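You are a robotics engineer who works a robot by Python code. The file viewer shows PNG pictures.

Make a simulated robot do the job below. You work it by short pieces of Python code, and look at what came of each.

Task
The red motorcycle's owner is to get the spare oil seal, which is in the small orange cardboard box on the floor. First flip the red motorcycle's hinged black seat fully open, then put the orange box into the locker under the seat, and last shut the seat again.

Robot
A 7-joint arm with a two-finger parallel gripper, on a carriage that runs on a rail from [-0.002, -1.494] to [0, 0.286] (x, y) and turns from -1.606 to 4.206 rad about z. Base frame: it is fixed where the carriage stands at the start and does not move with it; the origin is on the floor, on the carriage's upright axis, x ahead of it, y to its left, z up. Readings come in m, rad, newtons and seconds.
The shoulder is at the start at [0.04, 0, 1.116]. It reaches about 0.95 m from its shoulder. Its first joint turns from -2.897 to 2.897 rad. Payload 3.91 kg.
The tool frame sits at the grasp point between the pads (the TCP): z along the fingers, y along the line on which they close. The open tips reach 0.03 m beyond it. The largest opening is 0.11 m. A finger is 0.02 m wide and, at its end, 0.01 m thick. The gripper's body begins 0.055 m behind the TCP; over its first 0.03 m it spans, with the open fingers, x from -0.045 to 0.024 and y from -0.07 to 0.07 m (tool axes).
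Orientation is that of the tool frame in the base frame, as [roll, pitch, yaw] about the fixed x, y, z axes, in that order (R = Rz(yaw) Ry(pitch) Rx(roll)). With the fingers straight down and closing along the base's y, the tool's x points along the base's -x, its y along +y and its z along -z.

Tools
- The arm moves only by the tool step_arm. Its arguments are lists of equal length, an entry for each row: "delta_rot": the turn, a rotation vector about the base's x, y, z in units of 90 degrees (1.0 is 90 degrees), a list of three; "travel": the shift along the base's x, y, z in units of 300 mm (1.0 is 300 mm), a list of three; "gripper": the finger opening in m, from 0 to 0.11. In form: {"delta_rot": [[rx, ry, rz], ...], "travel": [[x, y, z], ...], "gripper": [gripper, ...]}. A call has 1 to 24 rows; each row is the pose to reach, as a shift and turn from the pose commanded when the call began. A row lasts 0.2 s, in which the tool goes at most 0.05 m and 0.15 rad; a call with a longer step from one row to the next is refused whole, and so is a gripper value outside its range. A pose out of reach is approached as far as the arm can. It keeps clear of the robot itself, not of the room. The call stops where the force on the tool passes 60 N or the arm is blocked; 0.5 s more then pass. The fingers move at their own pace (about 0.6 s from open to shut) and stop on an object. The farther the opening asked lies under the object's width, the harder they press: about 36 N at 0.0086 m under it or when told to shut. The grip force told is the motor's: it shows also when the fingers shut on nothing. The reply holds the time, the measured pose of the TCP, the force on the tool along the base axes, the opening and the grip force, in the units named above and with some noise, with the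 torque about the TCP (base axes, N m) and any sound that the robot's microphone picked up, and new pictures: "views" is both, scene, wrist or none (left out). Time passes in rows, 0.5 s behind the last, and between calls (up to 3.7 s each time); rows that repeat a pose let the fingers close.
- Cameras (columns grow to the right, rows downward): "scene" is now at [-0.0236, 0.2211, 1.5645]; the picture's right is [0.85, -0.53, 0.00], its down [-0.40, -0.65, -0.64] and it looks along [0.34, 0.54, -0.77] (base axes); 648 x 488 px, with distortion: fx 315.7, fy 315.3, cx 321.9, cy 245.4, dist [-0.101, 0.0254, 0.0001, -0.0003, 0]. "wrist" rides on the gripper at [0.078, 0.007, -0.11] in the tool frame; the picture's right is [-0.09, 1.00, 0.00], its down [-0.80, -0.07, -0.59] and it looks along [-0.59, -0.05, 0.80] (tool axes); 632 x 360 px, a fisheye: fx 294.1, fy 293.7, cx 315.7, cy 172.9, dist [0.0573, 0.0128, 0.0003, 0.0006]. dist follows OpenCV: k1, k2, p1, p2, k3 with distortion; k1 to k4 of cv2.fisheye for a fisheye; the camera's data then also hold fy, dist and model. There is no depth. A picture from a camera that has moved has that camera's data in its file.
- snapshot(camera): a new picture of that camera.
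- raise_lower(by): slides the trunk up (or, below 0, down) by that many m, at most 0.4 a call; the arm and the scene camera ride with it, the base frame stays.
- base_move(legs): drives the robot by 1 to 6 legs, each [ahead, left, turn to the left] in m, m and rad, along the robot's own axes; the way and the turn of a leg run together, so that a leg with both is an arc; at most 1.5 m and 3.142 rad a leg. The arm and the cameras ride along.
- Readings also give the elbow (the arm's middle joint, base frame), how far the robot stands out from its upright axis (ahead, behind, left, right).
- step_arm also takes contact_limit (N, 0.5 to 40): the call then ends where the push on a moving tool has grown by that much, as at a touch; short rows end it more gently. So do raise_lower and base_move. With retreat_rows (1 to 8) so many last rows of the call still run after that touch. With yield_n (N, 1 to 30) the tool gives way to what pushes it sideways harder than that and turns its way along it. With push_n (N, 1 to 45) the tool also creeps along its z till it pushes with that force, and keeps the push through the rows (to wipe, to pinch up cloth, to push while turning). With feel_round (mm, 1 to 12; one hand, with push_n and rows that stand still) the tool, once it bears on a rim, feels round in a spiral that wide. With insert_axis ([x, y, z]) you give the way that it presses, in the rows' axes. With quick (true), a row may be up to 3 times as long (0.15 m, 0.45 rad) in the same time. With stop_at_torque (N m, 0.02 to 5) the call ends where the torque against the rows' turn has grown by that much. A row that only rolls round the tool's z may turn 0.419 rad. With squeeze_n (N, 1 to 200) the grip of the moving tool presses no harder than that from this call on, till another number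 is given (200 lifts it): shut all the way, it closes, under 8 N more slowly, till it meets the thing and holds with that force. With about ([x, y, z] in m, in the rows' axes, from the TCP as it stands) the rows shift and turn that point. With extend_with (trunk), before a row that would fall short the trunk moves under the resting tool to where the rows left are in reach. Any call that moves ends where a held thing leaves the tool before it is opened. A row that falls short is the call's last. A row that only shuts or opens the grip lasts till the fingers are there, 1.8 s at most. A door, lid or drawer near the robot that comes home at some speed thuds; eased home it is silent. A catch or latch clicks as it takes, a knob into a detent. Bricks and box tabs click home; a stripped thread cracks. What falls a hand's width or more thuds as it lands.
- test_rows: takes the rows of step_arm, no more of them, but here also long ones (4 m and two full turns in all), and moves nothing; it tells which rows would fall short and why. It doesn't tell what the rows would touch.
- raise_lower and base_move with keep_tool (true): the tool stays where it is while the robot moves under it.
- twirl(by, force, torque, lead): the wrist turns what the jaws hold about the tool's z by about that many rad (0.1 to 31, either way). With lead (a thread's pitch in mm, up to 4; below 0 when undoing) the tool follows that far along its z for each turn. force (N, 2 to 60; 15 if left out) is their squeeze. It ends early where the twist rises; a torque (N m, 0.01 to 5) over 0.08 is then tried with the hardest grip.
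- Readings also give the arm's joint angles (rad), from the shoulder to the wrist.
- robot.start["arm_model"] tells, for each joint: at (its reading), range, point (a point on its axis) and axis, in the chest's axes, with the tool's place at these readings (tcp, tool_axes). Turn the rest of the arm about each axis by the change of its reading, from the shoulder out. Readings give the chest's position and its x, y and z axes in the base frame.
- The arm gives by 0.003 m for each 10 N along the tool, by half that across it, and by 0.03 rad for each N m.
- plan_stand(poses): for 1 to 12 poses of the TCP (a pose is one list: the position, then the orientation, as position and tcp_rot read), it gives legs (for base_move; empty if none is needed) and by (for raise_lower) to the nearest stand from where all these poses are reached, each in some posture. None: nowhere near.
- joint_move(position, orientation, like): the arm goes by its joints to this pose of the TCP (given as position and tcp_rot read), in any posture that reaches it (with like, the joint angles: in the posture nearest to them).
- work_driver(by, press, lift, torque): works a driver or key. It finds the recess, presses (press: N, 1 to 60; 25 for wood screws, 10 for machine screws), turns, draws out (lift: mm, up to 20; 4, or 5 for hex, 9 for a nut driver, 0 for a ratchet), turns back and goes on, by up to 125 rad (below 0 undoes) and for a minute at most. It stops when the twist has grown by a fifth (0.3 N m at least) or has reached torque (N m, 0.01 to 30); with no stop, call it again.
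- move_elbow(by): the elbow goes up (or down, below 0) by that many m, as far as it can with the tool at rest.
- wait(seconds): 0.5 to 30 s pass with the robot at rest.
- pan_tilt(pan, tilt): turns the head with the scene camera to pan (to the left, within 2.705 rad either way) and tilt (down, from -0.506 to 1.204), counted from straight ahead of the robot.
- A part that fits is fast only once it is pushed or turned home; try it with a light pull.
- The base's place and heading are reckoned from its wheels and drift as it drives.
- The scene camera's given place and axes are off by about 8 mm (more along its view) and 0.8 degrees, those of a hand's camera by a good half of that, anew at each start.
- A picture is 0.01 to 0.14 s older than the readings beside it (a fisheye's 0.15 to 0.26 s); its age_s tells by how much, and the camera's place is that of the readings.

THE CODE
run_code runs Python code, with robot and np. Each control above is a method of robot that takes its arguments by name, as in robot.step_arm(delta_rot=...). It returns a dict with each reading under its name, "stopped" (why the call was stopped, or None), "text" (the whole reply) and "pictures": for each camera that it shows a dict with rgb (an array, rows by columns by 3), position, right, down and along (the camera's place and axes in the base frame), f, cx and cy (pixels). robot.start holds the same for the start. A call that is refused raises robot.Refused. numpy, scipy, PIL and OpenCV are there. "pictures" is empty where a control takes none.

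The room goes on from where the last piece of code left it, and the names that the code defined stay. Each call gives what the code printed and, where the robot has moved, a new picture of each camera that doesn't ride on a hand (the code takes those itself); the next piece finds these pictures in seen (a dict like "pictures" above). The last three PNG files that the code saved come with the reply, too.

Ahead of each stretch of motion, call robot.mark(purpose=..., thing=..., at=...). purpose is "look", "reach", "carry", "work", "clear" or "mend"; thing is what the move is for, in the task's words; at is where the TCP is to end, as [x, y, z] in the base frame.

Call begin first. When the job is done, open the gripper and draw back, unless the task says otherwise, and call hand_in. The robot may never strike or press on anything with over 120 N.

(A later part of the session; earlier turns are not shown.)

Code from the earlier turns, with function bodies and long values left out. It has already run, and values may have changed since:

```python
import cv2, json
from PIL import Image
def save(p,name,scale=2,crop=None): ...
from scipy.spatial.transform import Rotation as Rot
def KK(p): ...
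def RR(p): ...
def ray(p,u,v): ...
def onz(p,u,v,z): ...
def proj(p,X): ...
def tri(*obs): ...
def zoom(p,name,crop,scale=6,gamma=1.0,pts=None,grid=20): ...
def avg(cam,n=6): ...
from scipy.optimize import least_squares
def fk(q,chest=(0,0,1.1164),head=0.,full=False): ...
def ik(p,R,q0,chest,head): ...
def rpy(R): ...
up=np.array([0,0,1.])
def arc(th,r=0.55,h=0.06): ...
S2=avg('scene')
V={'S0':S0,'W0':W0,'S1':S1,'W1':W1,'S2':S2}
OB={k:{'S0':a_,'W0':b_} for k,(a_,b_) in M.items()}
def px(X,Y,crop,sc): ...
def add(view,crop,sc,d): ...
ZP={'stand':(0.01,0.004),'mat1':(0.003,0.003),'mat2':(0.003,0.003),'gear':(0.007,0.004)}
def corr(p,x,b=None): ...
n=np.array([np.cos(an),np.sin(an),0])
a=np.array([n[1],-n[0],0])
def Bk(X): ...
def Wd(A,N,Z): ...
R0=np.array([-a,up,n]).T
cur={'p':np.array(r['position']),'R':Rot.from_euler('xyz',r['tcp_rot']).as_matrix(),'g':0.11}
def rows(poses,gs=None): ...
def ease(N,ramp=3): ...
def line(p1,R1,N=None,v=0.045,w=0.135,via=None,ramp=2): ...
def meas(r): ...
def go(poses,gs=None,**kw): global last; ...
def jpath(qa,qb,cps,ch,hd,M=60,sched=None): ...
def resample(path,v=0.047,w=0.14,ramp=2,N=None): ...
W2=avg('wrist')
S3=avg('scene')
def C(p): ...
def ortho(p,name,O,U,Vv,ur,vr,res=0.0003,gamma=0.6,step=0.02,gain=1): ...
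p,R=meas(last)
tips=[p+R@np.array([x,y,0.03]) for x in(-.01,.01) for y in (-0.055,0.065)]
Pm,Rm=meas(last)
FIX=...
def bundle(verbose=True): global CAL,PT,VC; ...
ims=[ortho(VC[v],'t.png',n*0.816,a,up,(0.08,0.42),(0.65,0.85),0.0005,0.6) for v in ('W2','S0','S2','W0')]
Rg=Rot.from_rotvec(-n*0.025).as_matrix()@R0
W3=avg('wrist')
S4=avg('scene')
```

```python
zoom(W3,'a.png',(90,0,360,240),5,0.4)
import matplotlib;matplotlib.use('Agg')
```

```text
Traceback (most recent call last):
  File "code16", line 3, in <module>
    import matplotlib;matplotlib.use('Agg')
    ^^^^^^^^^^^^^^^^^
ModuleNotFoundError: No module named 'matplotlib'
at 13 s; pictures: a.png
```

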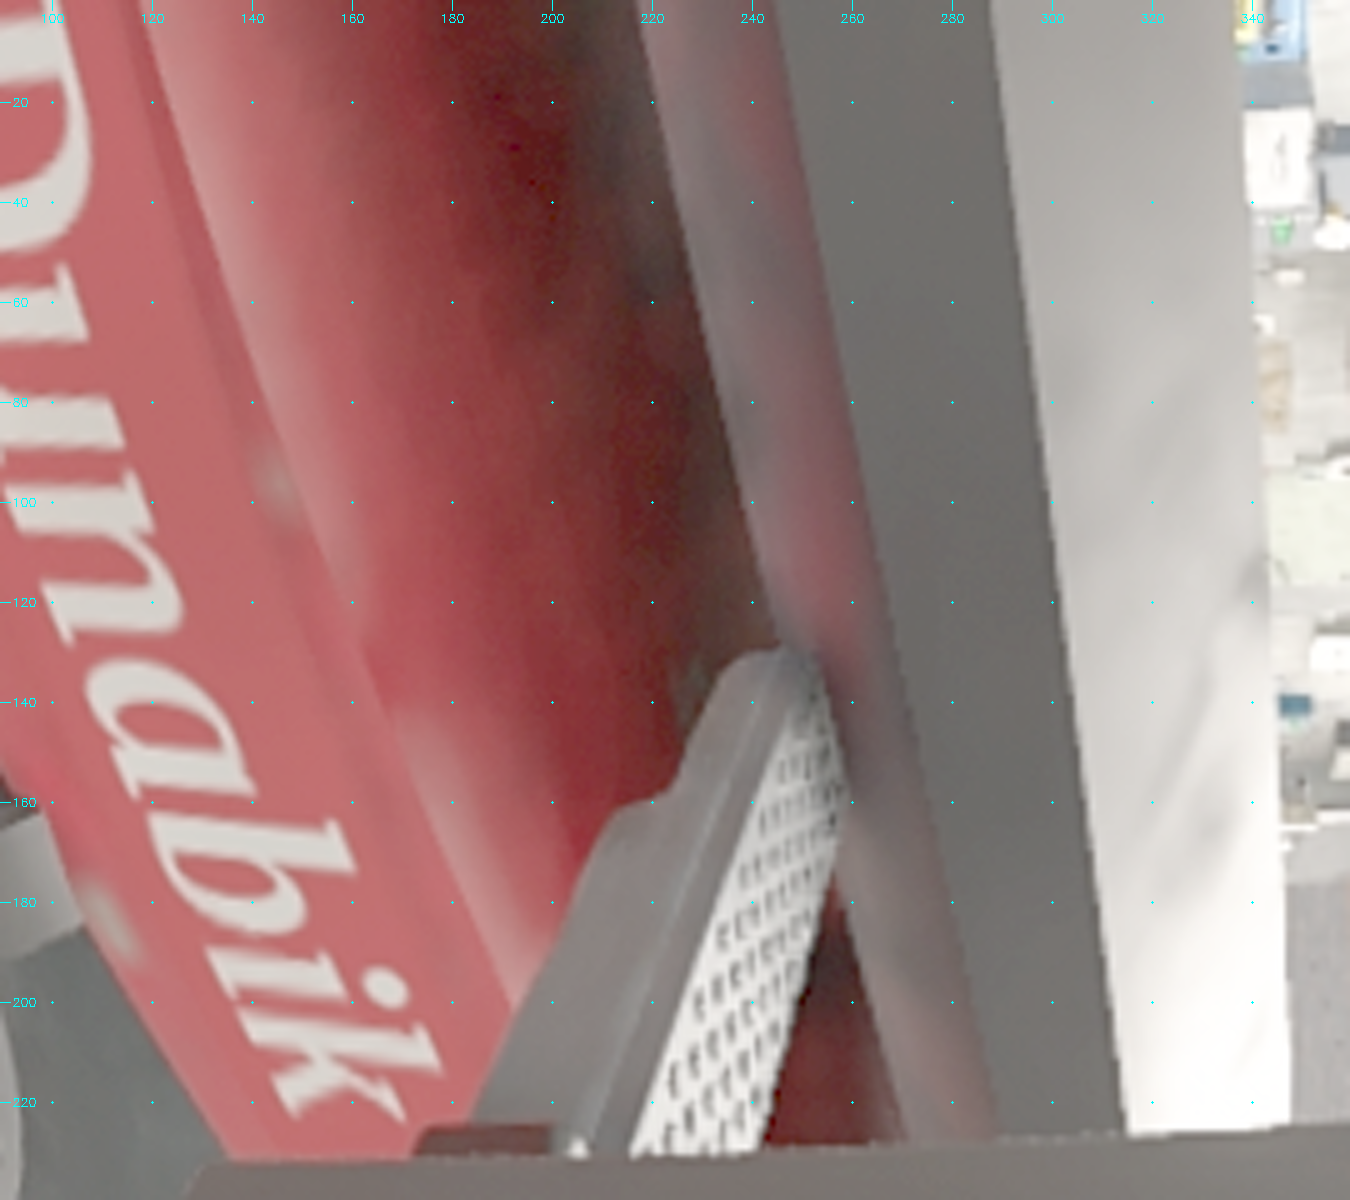

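```python
ims=[ortho(C(v),'t.png',n*N_,a,up,(0.13,0.29),(0.69,0.84),0.0003,0.45,step=0.01) for N_ in (0.805,0.835,0.86) for v in (W2,W3)]
Image.fromarray(np.vstack([np.hstack(ims[0::2]),np.hstack(ims[1::2])])).save('t.png')
print(Bk(C(W2)['position']),Bk(C(W3)['position']))
ims=[ortho(VC[v],'u.png',a*-0.178,n,up,(0.78,0.90),(0.66,0.82),0.0003,0.45,step=0.01) for v in ('S1','S2','W1')]
Image.fromarray(np.hstack(ims)).save('u.png')
```

```text
[0.1208 0.5831 0.8264] [0.1223 0.6839 0.8154]
at 13 s; pictures: t.png, u.png
```

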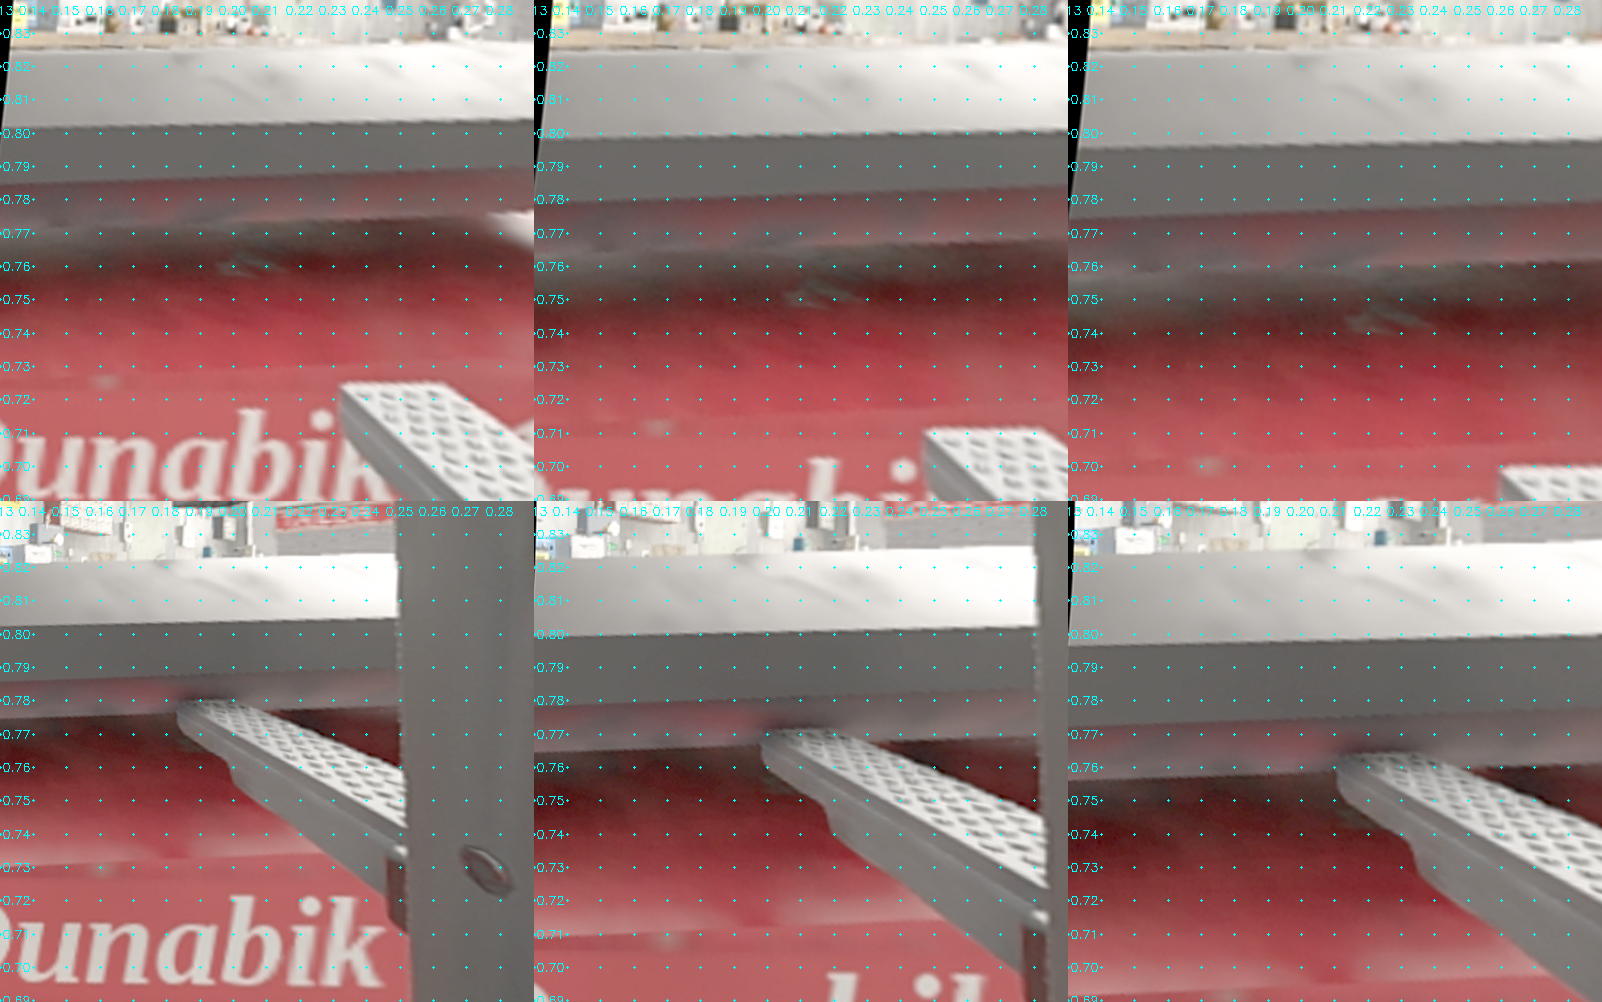

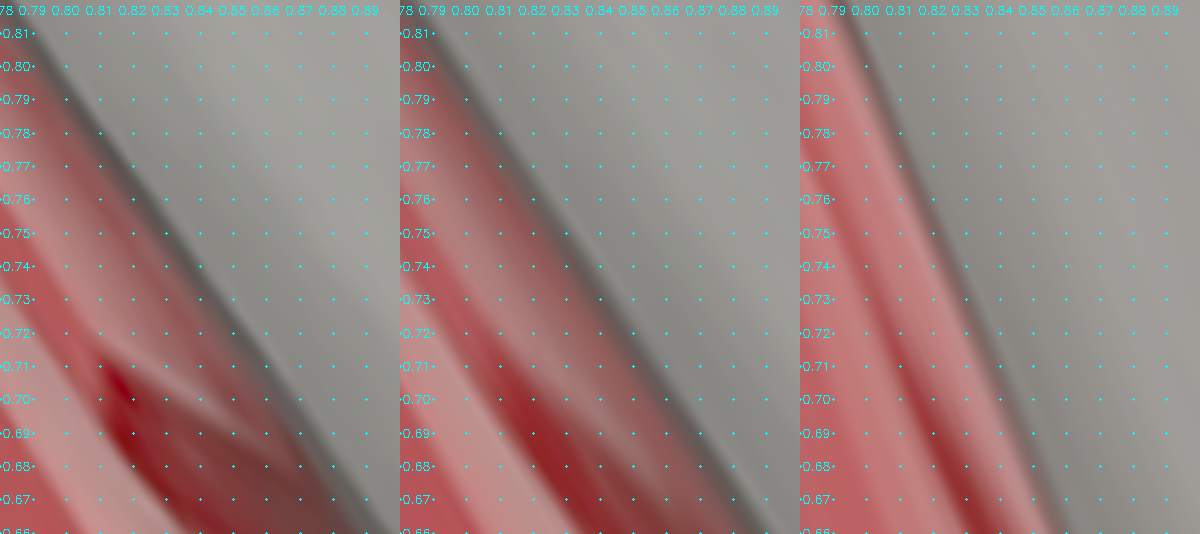

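```python
cur['p']=Wd(0.2,0.7895,0.811);cur['R']=Rg
robot.mark(purpose="reach",thing="red motorcycle's hinged black seat",at=Wd(0.2,0.832,0.8045).tolist())
ps=[(Wd(0.2,N_,Z_),Rg) for N_,Z_ in [(0.7895,0.8075),(0.791,0.805),(0.797,0.8045),(0.81,0.8045),(0.822,0.8045),(0.832,0.8045)]]
go(ps,0.08,contact_limit=8)
W4=avg('wrist')
zoom(W4,'a.png',(0,0,632,360),2.5,0.5,grid=50)
```

```text
t: 15.6
position: [0.716, 0.4717, 0.804]
tcp_rot: [1.57, 0.024, 2.39]
ft_force: [0.0, 0.2, 0.2]
moment: [0.0, -0.02, 0.01]
grip_width: 0.0796
gripper_force: 0.0
joint angles: [0.691, 1.48, 0.344, 1.353, -1.058, -1.119, 1.635]
elbow: [0.4128, 0.2371, 1.1133]
joints allow a turn about the tool's z of: [1.396, -5.76]
trunk travel left (down, up): [-0.561, 0.029]
robot x, y, heading: [-0.0008, 0.277, 0.499]
stands out: [0.753, 1.052, 0.249, 1.795]
chest position: [-0.0007, 0.277, 1.1163]
chest axes: [[0.8783, 0.4781, 0.0], [-0.4781, 0.8783, 0.0], [0.0, 0.0, 1.0]]
head pan, tilt: [0.101, 0.7]
err [ 0.0007  0.0021 -0.0005] [0.0013 0.0002 0.0024] bike [0.199 0.834 0.804] F [-0.1369  0.1458  0.2   ]
at 16 s; pictures: scene, a.png
```

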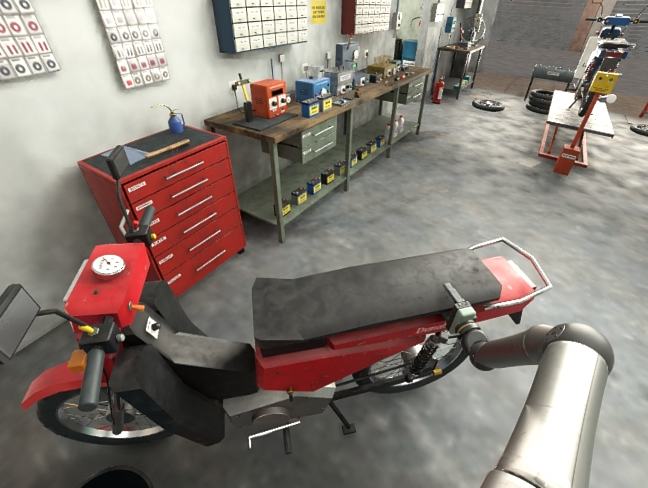

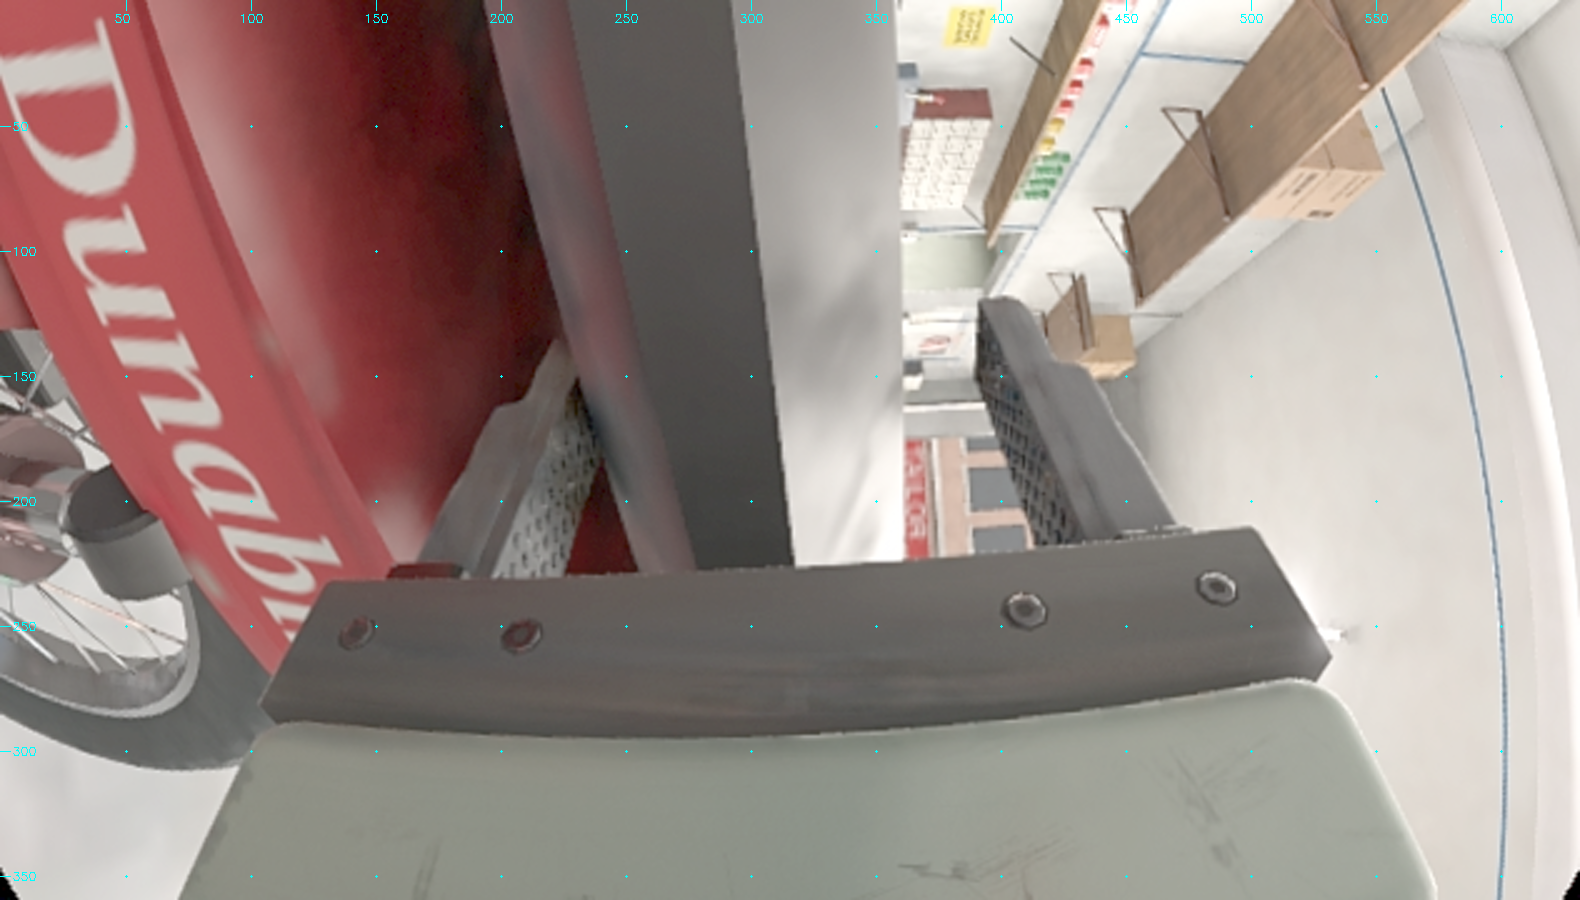

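```python
G0=Wd(0.2,0.834,0.798);HA,HZ=-0.40,0.765
def sp(deg,dN=0,dA=0):
    Q=Rot.from_rotvec(-n*np.radians(deg)).as_matrix();Hh=Wd(HA,0.834,HZ)
    return Hh+Q@(G0+a*dA-Hh)+n*dN,Q@Rg
robot.mark(purpose="work",thing="red motorcycle's hinged black seat",at=sp(6)[0].tolist())
go([sp(t) for t in (0.7,1.5,3,4.5,6)],0.063,contact_limit=32)
W5=avg('wrist');S5=avg('scene')
zoom(W5,'a.png',(0,0,632,360),2.5,0.5,grid=50)
zoom(S5,'b.png',(230,210,565,400),4.5,0.55)
```

```text
t: 17.1
position: [0.7152, 0.4726, 0.804]
tcp_rot: [1.586, 0.042, 2.391]
ft_force: [1.4, -0.9, -5.9]
moment: [-0.02, -0.09, 0.0]
grip_width: 0.0643
gripper_force: 2.7
joint angles: [0.688, 1.471, 0.34, 1.361, -1.049, -1.108, 1.616]
elbow: [0.4115, 0.2372, 1.1188]
joints allow a turn about the tool's z of: [1.571, -5.76]
trunk travel left (down, up): [-0.561, 0.029]
robot x, y, heading: [-0.0008, 0.277, 0.499]
stands out: [0.753, 1.052, 0.249, 1.795]
chest position: [-0.0005, 0.2779, 1.1166]
chest axes: [[0.8783, 0.4782, -0.0003], [-0.4782, 0.8783, 0.0001], [0.0003, 0.0001, 1.0]]
head pan, tilt: [0.101, 0.7]
stopped in row 3: the force on the tool changed by as much as was asked; the commanded pose now lies on the row's line, as far along as the tool got
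err [ 0.0034 -0.0031 -0.0565] [0.0489 0.0744 0.0021] bike [0.1978 0.8341 0.804 ] F [ 1.6366  0.3023 -5.9   ]
at 17 s; pictures: scene, a.png, b.png
```

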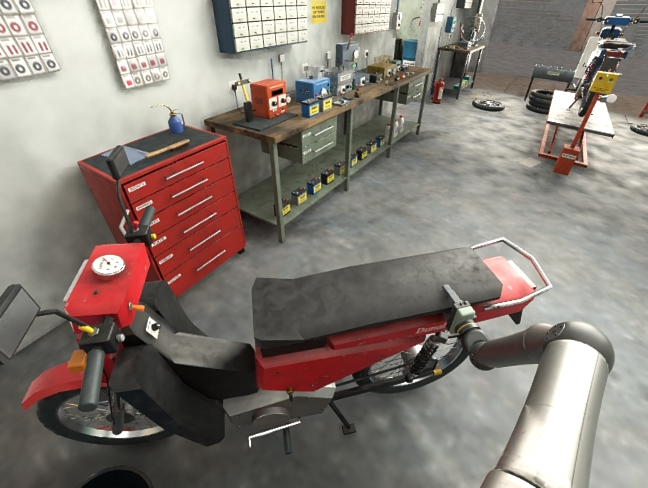

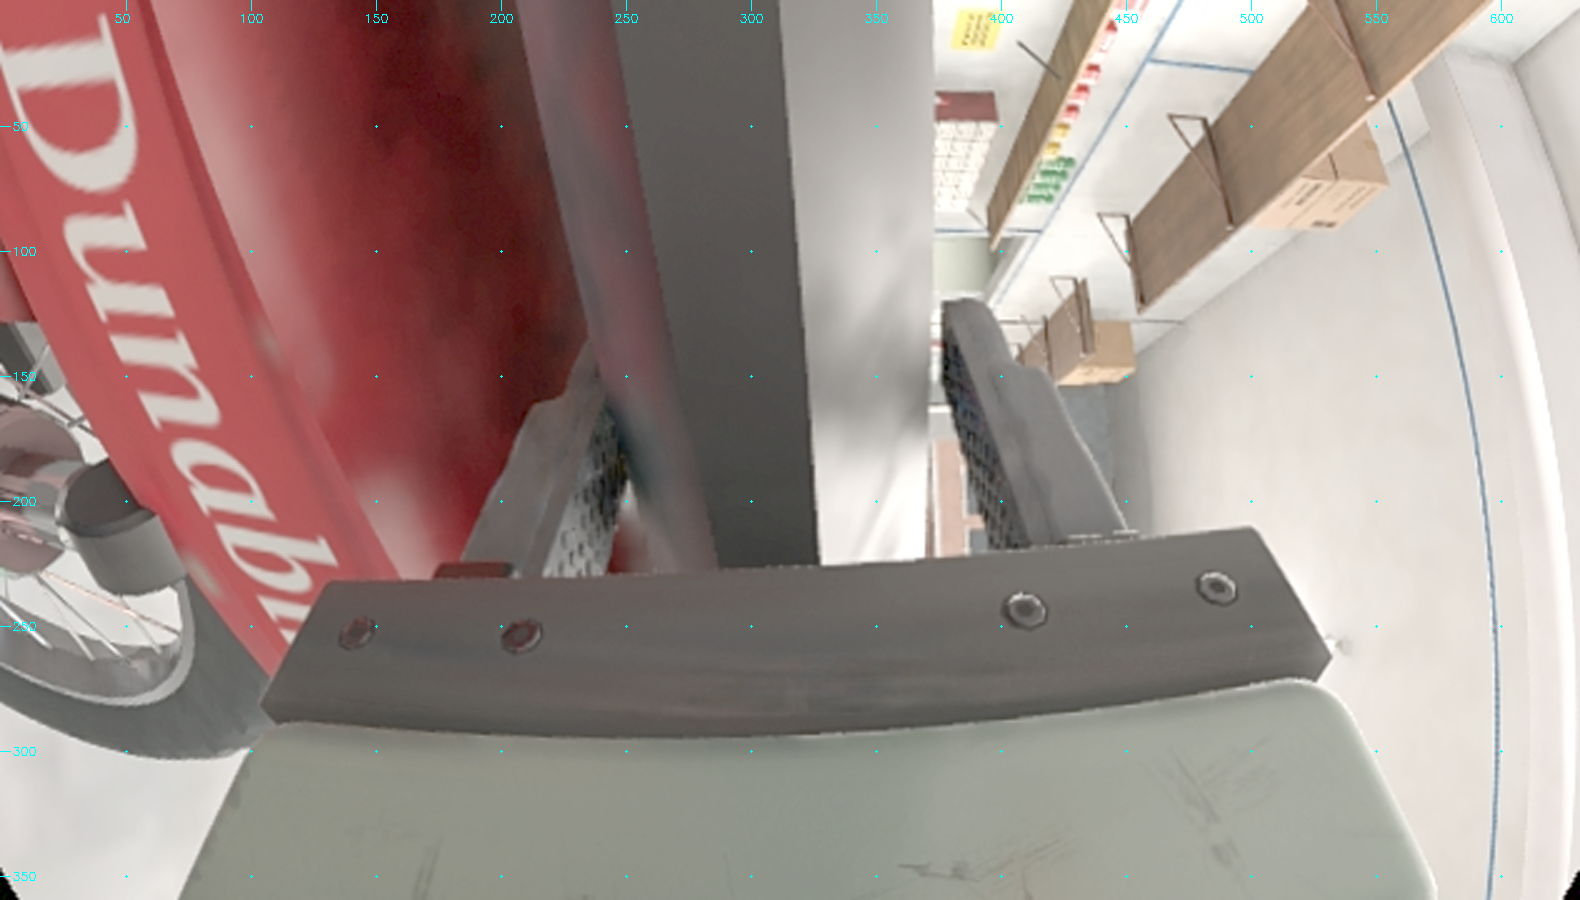

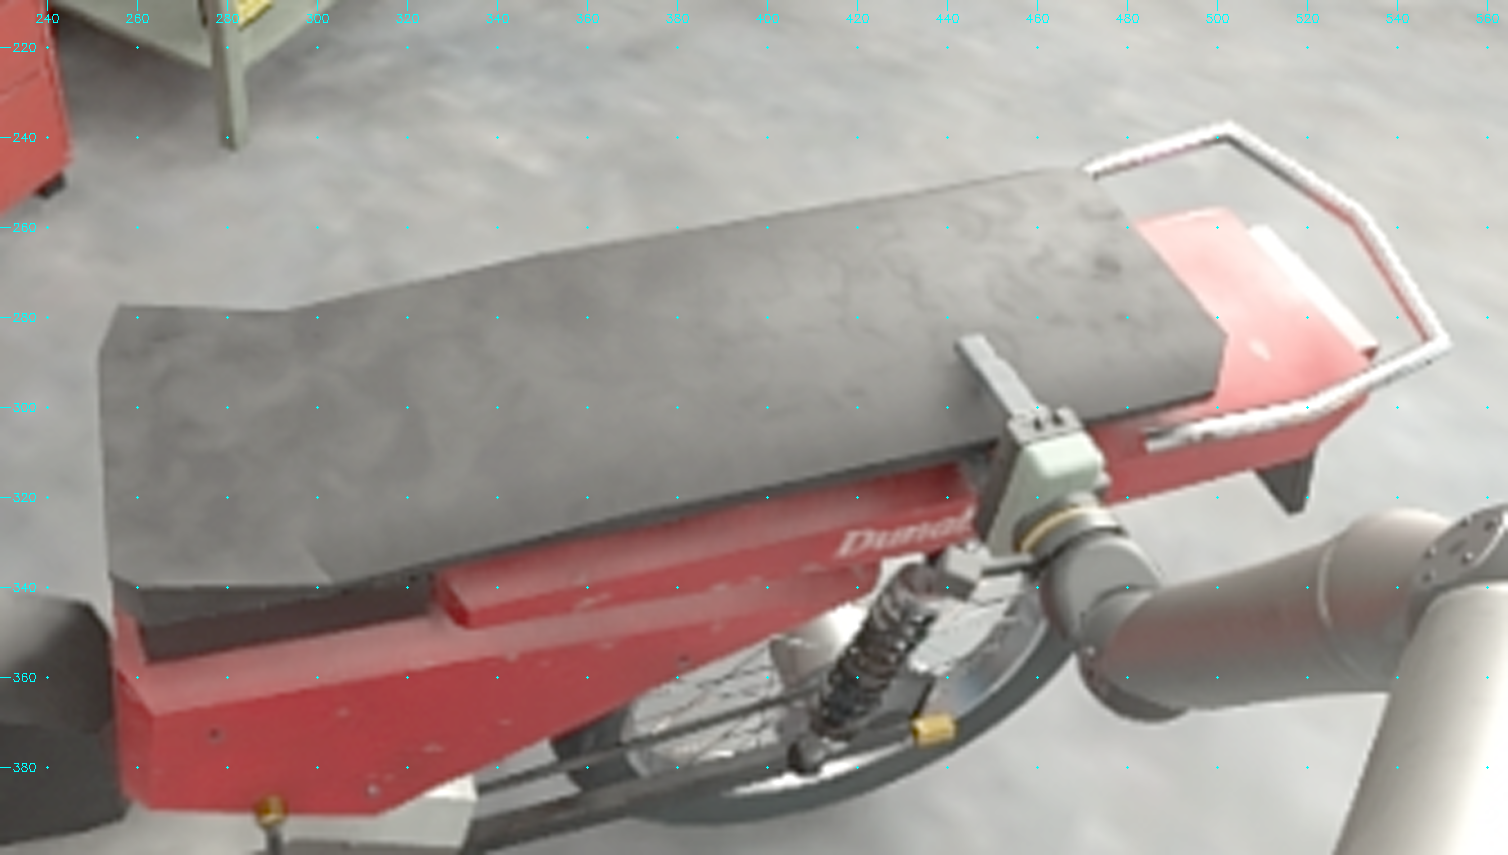

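```python
print(robot.wait(seconds=0.5)['text'])
d=np.abs(S5['rgb'].astype(float)*S4['rgb'].mean()/S5['rgb'].mean()-S4['rgb']).mean(2)
zoom(np.dstack([np.clip(d*6,0,255).astype(np.uint8)]*3),'a.png',(0,150,648,488),2.5,grid=50)
ims=[ortho(C(v),'t.png',n*0.81,a,up,(0.125,0.25),(0.69,0.85),0.00025,0.45,step=0.01) for v in (W4,W5)]
Image.fromarray(np.hstack(ims)).save('t.png')
print({k:v for k,v in last.items() if k not in('pictures','text')})
```

```text
t: 17.6
position: [0.7151, 0.4727, 0.8039]
tcp_rot: [1.583, 0.044, 2.39]
ft_force: [4.0, -0.3, -7.2]
mean force: [3.06, -0.89, -6.77]
moment: [-0.03, -0.07, 0.04]
grip_width: 0.0641
gripper_force: 3.6
joint angles: [0.688, 1.471, 0.34, 1.363, -1.047, -1.11, 1.613]
elbow: [0.4115, 0.2372, 1.1188]
trunk travel left (down, up): [-0.561, 0.029]
robot x, y, heading: [-0.0008, 0.277, 0.499]
stands out: [0.753, 1.052, 0.249, 1.795]
chest position: [-0.0002, 0.2778, 1.1162]
chest axes: [[0.8783, 0.4781, -0.0006], [-0.4781, 0.8783, 0.0002], [0.0006, 0.0001, 1.0]]
head pan, tilt: [0.101, 0.7]
{'stopped': "stopped in row 3: the force on the tool changed by as much as was asked; the commanded pose now lies on the row's line, as far along as the tool got", 't': 17.1, 'position': [0.7152, 0.4726, 0.804], 'tcp_rot': [1.586, 0.042, 2.391], 'ft_force': [1.4, -0.9, -5.9], 'moment': [-0.02, -0.09, 0.0], 'grip_width': 0.0643, 'gripper_force': 2.7, 'joint angles': [0.688, 1.471, 0.34, 1.361, -1.049, -1.108, 1.616], 'elbow': [0.4115, 0.2372, 1.1188], "joints allow a turn about the tool's z of": [1.571, -5.76], 'trunk travel left (down, up)': [-0.561, 0.029], 'robot x, y, heading': [-0.0008, 0.277, 0.499], 'stands out': [0.753, 1.052, 0.249, 1.795], 'chest position': [-0.0005, 0.2779, 1.1166], 'chest axes': [[0.8783, 0.4782, -0.0003], [-0.4782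, 0.8783, 0.0001], [0.0003, 0.0001, 1.0]], 'head pan, tilt': [0.101, 0.7], 'stopped in row 3': "the force on the tool changed by as much as was asked; the commanded pose now lies on the row's line, as far along as the tool got"}
at 18 s; pictures: scene, a.png, t.png
```

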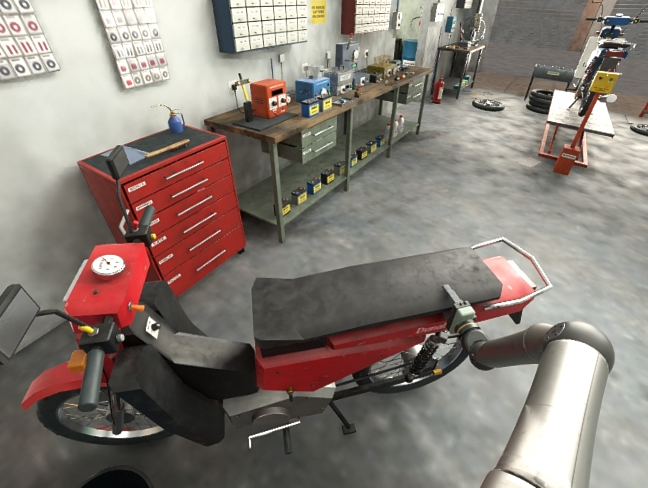

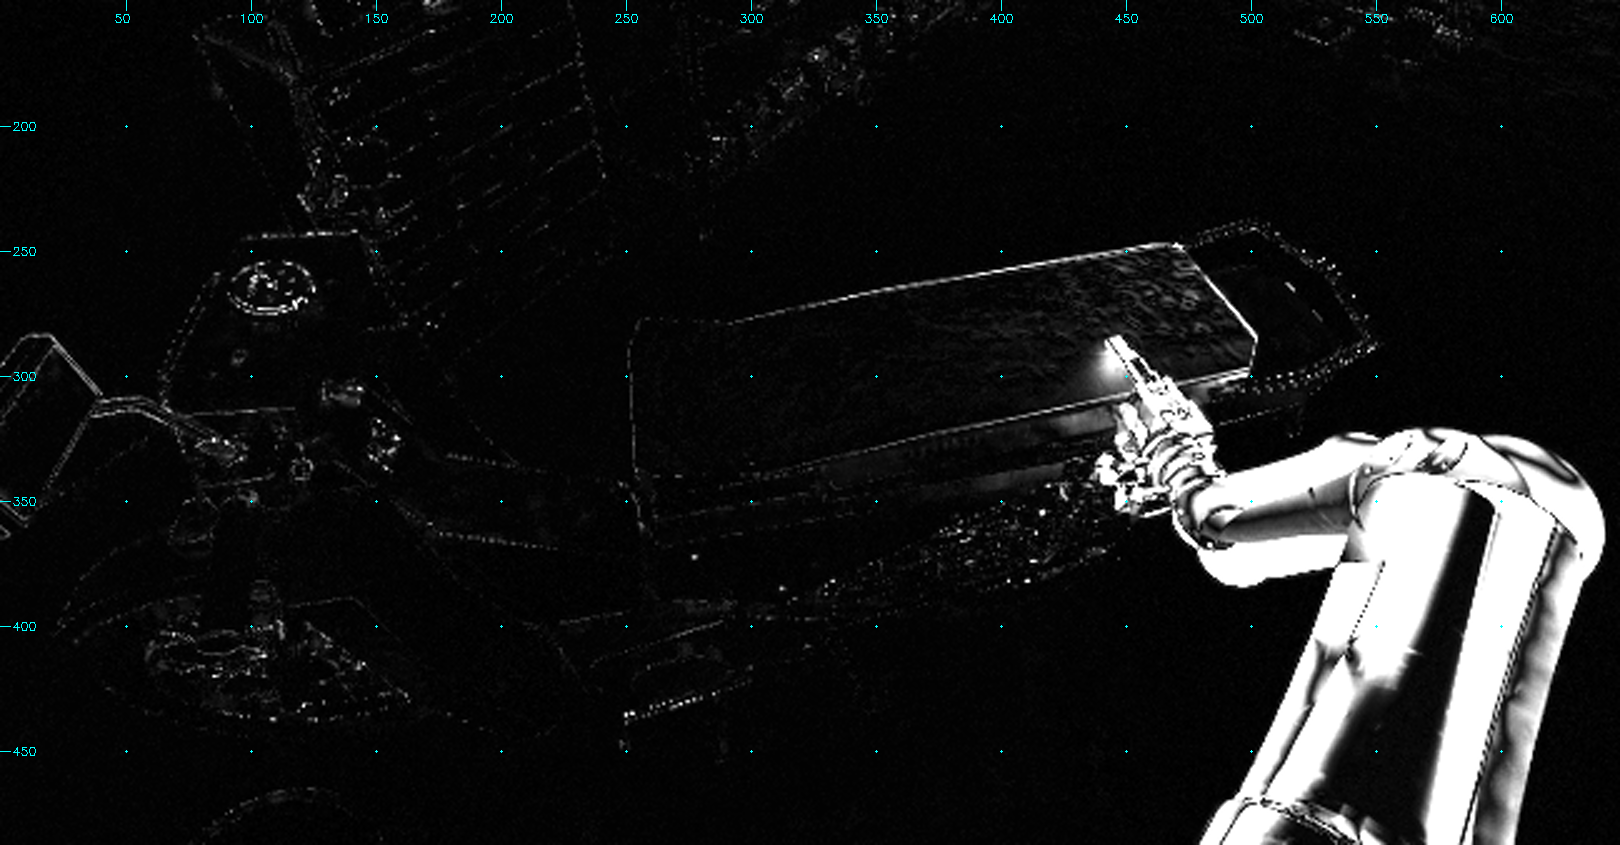

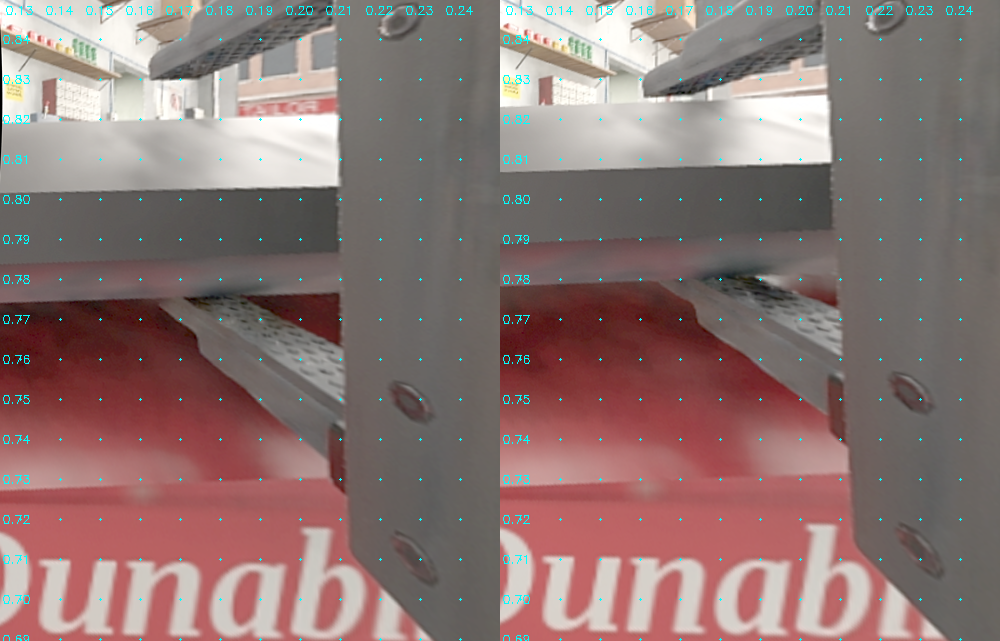

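```python
cur['p']=Wd(0.1985,0.833,0.8055);cur['R']=sp(1.1)[1]
robot.mark(purpose="work",thing="red motorcycle's hinged black seat",at=sp(7)[0].tolist())
go([sp(t) for t in (1.3,2,3,5,7)],0.063,contact_limit=33)
W6=avg('wrist');S6=avg('scene')
zoom(W6,'a.png',(0,0,632,360),2.5,0.5,grid=50)
zoom(S6,'b.png',(230,210,565,400),4.5,0.55)
```

```text
t: 20.7
position: [0.709, 0.4782, 0.858]
tcp_rot: [1.591, 0.133, 2.388]
ft_force: [5.1, 1.2, -29.6]
moment: [0.27, 0.0, -0.01]
grip_width: 0.0672
gripper_force: 14.6
joint angles: [0.695, 1.323, 0.351, 1.515, -0.993, -1.094, 1.501]
elbow: [0.4091, 0.2349, 1.1752]
joints allow a turn about the tool's z of: [1.745, -5.76]
trunk travel left (down, up): [-0.561, 0.029]
robot x, y, heading: [-0.0008, 0.277, 0.499]
stands out: [0.752, 1.052, 0.249, 1.795]
chest position: [0.0022, 0.2778, 1.1161]
chest axes: [[0.8783, 0.4781, -0.0021], [-0.4781, 0.8783, 0.0004], [0.002, 0.0006, 1.0]]
head pan, tilt: [0.101, 0.7]
err [-0.0015  0.0013 -0.0129] [-0.0049  0.024  -0.0024] bike [0.1895 0.8339 0.858 ] F [  2.8963   4.366  -29.6   ]
at 21 s; pictures: scene, a.png, b.png
```

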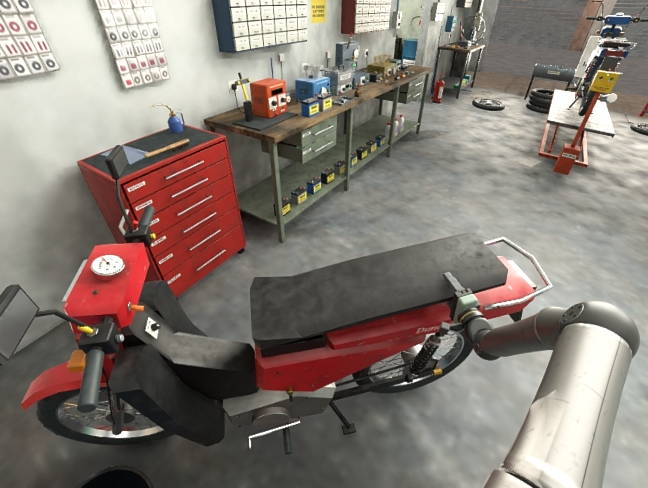

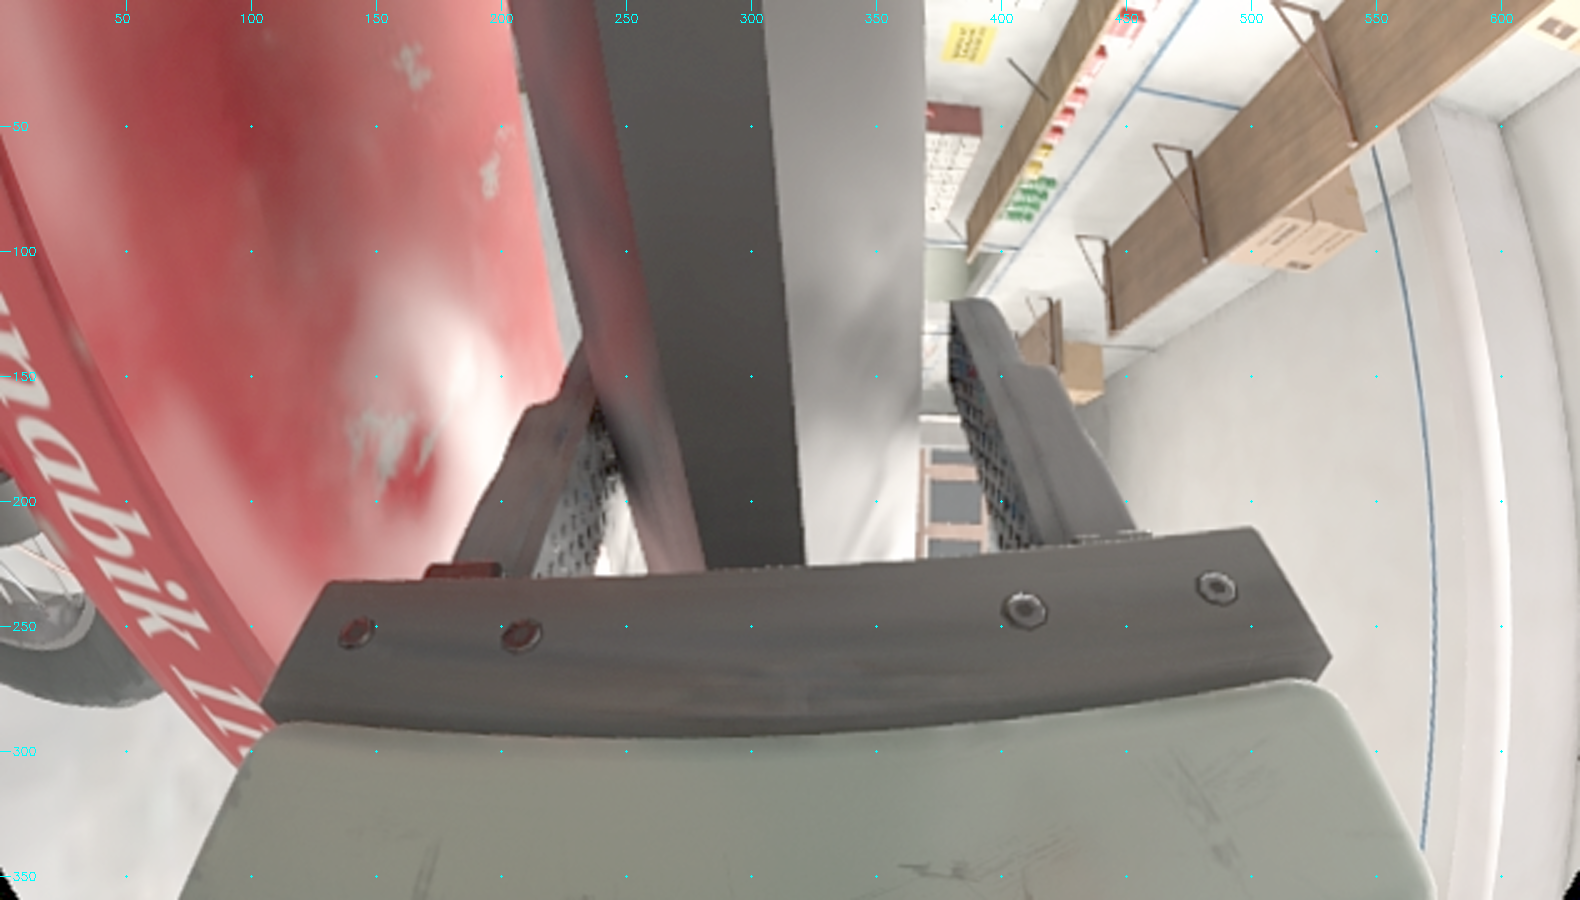

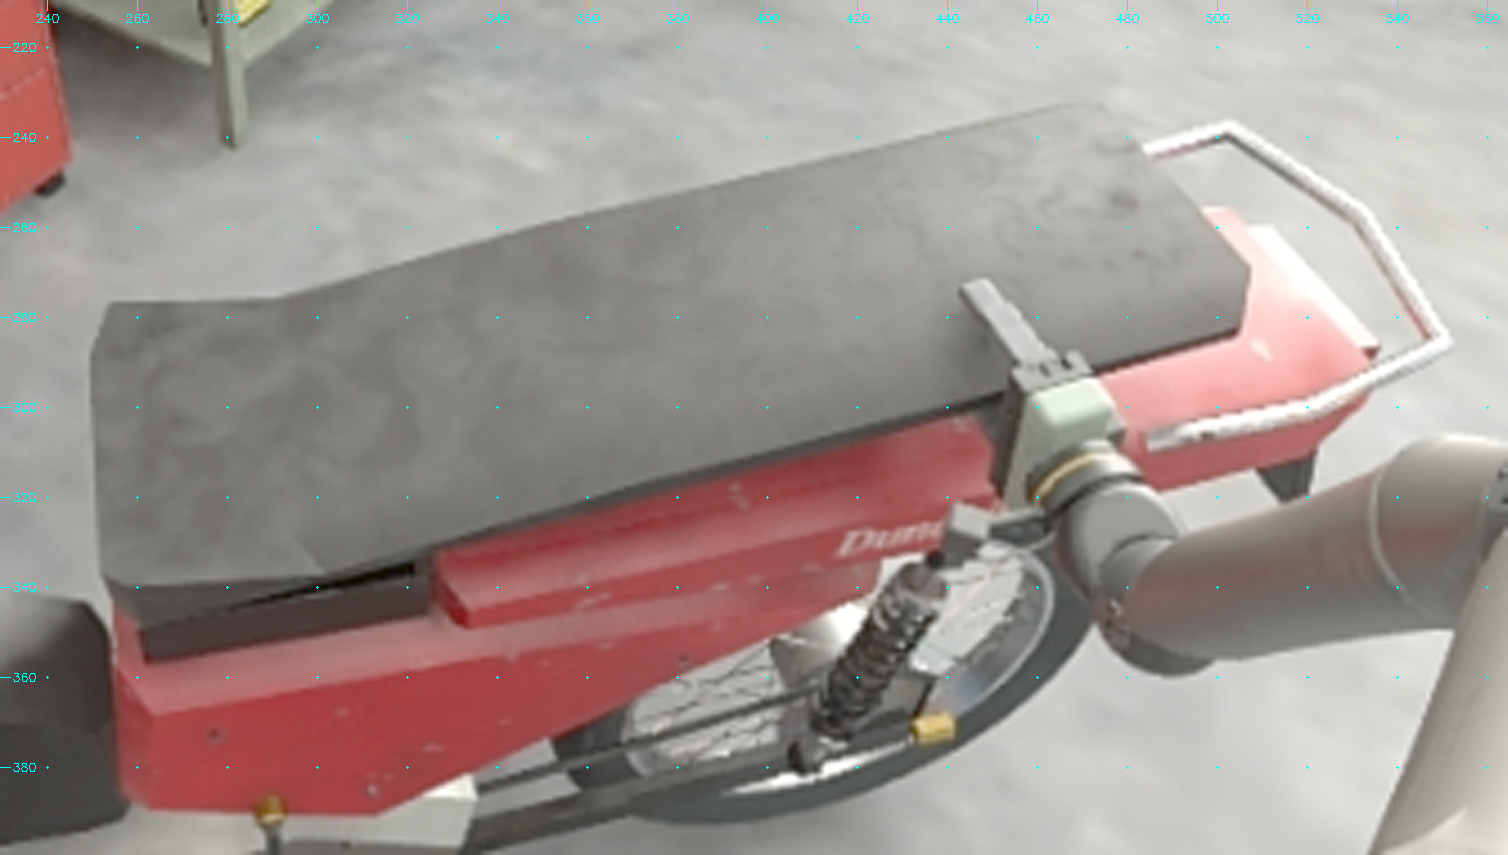

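```python
def track(p0,p1,uv,h=6,s=10,guess=(0,0)):
    g=lambda p: cv2.resize(cv2.cvtColor(p['rgb'],cv2.COLOR_RGB2GRAY).astype(np.float32),None,fx=8,fy=8,interpolation=cv2.INTER_CUBIC)
    A_,B_=g(p0),g(p1);u,v=[int(round((x+.5)*8)) for x in uv];gu,gv=[int(x*8) for x in guess]
    T=A_[v-8*h:v+8*h,u-8*h:u+8*h];I=B_[v+gv-8*(h+s):v+gv+8*(h+s),u+gu-8*(h+s):u+gu+8*(h+s)]
    m=cv2.matchTemplate(I,T,cv2.TM_CCOEFF_NORMED);_,mx,_,l=cv2.minMaxLoc(m)
    return np.array(uv)+(np.array(l)+[gu,gv])/8-s,mx
obs=[]
for k,gs in [('seat front far top',(-2,0)),('sff',(-2,0)),('seat front near top',(-2,0)),('seat kink near',(-1,-2)),('seat dot',(4,-14)),('seat rear near top',(6,-15))]:
    uv,m=track(S2,S6,OB[k]['S2'],5,3,gs);print(k,uv-OB[k]['S2'],m);obs.append((k,uv))
for k in ['brass','tail spot','redfc','locker front bottom']:
    uv,m=track(S2,S6,OB[k]['S2'],5,3);print(k,uv-OB[k]['S2'],proj(C(S6),PT[k])-proj(C(S2),PT[k]))
def rotH(X,A_,Z_,deg):
    Hh=Wd(A_,0,Z_);return Hh+Rot.from_rotvec(-n*np.radians(deg)).apply(X-Hh)
f=lambda x:np.concatenate([proj(C(S6),rotH(PT[k],*x))[0]-proj(C(S2),PT[k])[0]-(uv-OB[k]['S2']) for k,uv in obs])
res=least_squares(f,[-.4,.76,6]);print(res.x,res.fun)
```

```text
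seat front far top [-2.  -0.5] 0.9884805083274841
sff [-1.875  0.125] 0.9962702393531799
seat front near top [-0.5    0.125] 0.9585369825363159
seat kink near [-2.125 -2.25 ] 0.9450165033340454
seat dot [  3.75  -15.125] 0.9911875128746033
seat rear near top [  5.875 -15.875] 0.9809236526489258
brass [-0.125  0.125] [[-0.1242  0.1352]]
tail spot [0.875 0.5  ] [[ 0.2113 -0.0838]]
redfc [-0.25   0.125] [[-0.2128  0.2346]]
locker front bottom [-0.25  0.25] [[-0.2255  0.2282]]
[-0.417   0.7527  5.2641] [ 0.1752  0.2162  1.0831 -0.1659 -1.8113  0.0088  0.5291  0.0268  0.2291  0.2038  0.2038  0.0322]
at 21 s; pictures: none, as the robot has not moved
```

```python
HA,HZ=-0.405,0.748
def swing(d0,d1,N,ramp=3,**k): return [sp(d0+(d1-d0)*t,**k) for t in ease(N,ramp)]
robot.mark(purpose="work",thing="red motorcycle's hinged black seat",at=sp(45)[0].tolist())
go(swing(7,45,20),0.063)
print('tool F',meas(last)[1].T@last['ft_force'])
L7=last
W7=avg('wrist');S7=avg('scene')
zoom(W7,'a.png',(0,0,632,360),2.5,0.5,grid=50)
zoom(S7,'b.png',(200,80,565,400),4.5,0.55)
```

```text
t: 24.9
position: [0.5668, 0.6132, 1.2011]
tcp_rot: [1.598, 0.791, 2.397]
ft_force: [14.9, -3.9, -20.6]
moment: [0.33, 0.21, 0.2]
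grip_width: 0.0667
gripper_force: 12.3
joint angles: [0.478, 0.382, 0.457, 2.103, -0.471, -0.857, 0.918]
elbow: [0.2072, 0.3148, 1.4555]
joints allow a turn about the tool's z of: [4.712, -4.189]
trunk travel left (down, up): [-0.561, 0.029]
robot x, y, heading: [-0.0008, 0.2769, 0.499]
stands out: [0.699, 1.052, 0.248, 1.795]
chest position: [0.0025, 0.2774, 1.1161]
chest axes: [[0.8784, 0.478, -0.0022], [-0.478, 0.8784, 0.0009], [0.0023, 0.0003, 1.0]]
head pan, tilt: [0.101, 0.7]
err [ 0.005  -0.0034 -0.0101] [-0.0007  0.0271 -0.0101] bike [-0.0066  0.835   1.2011] F [ 13.5314   7.3568 -20.6   ]
tool F [  5.0852 -23.9493   7.8837]
at 25 s; pictures: scene, a.png, b.png
```

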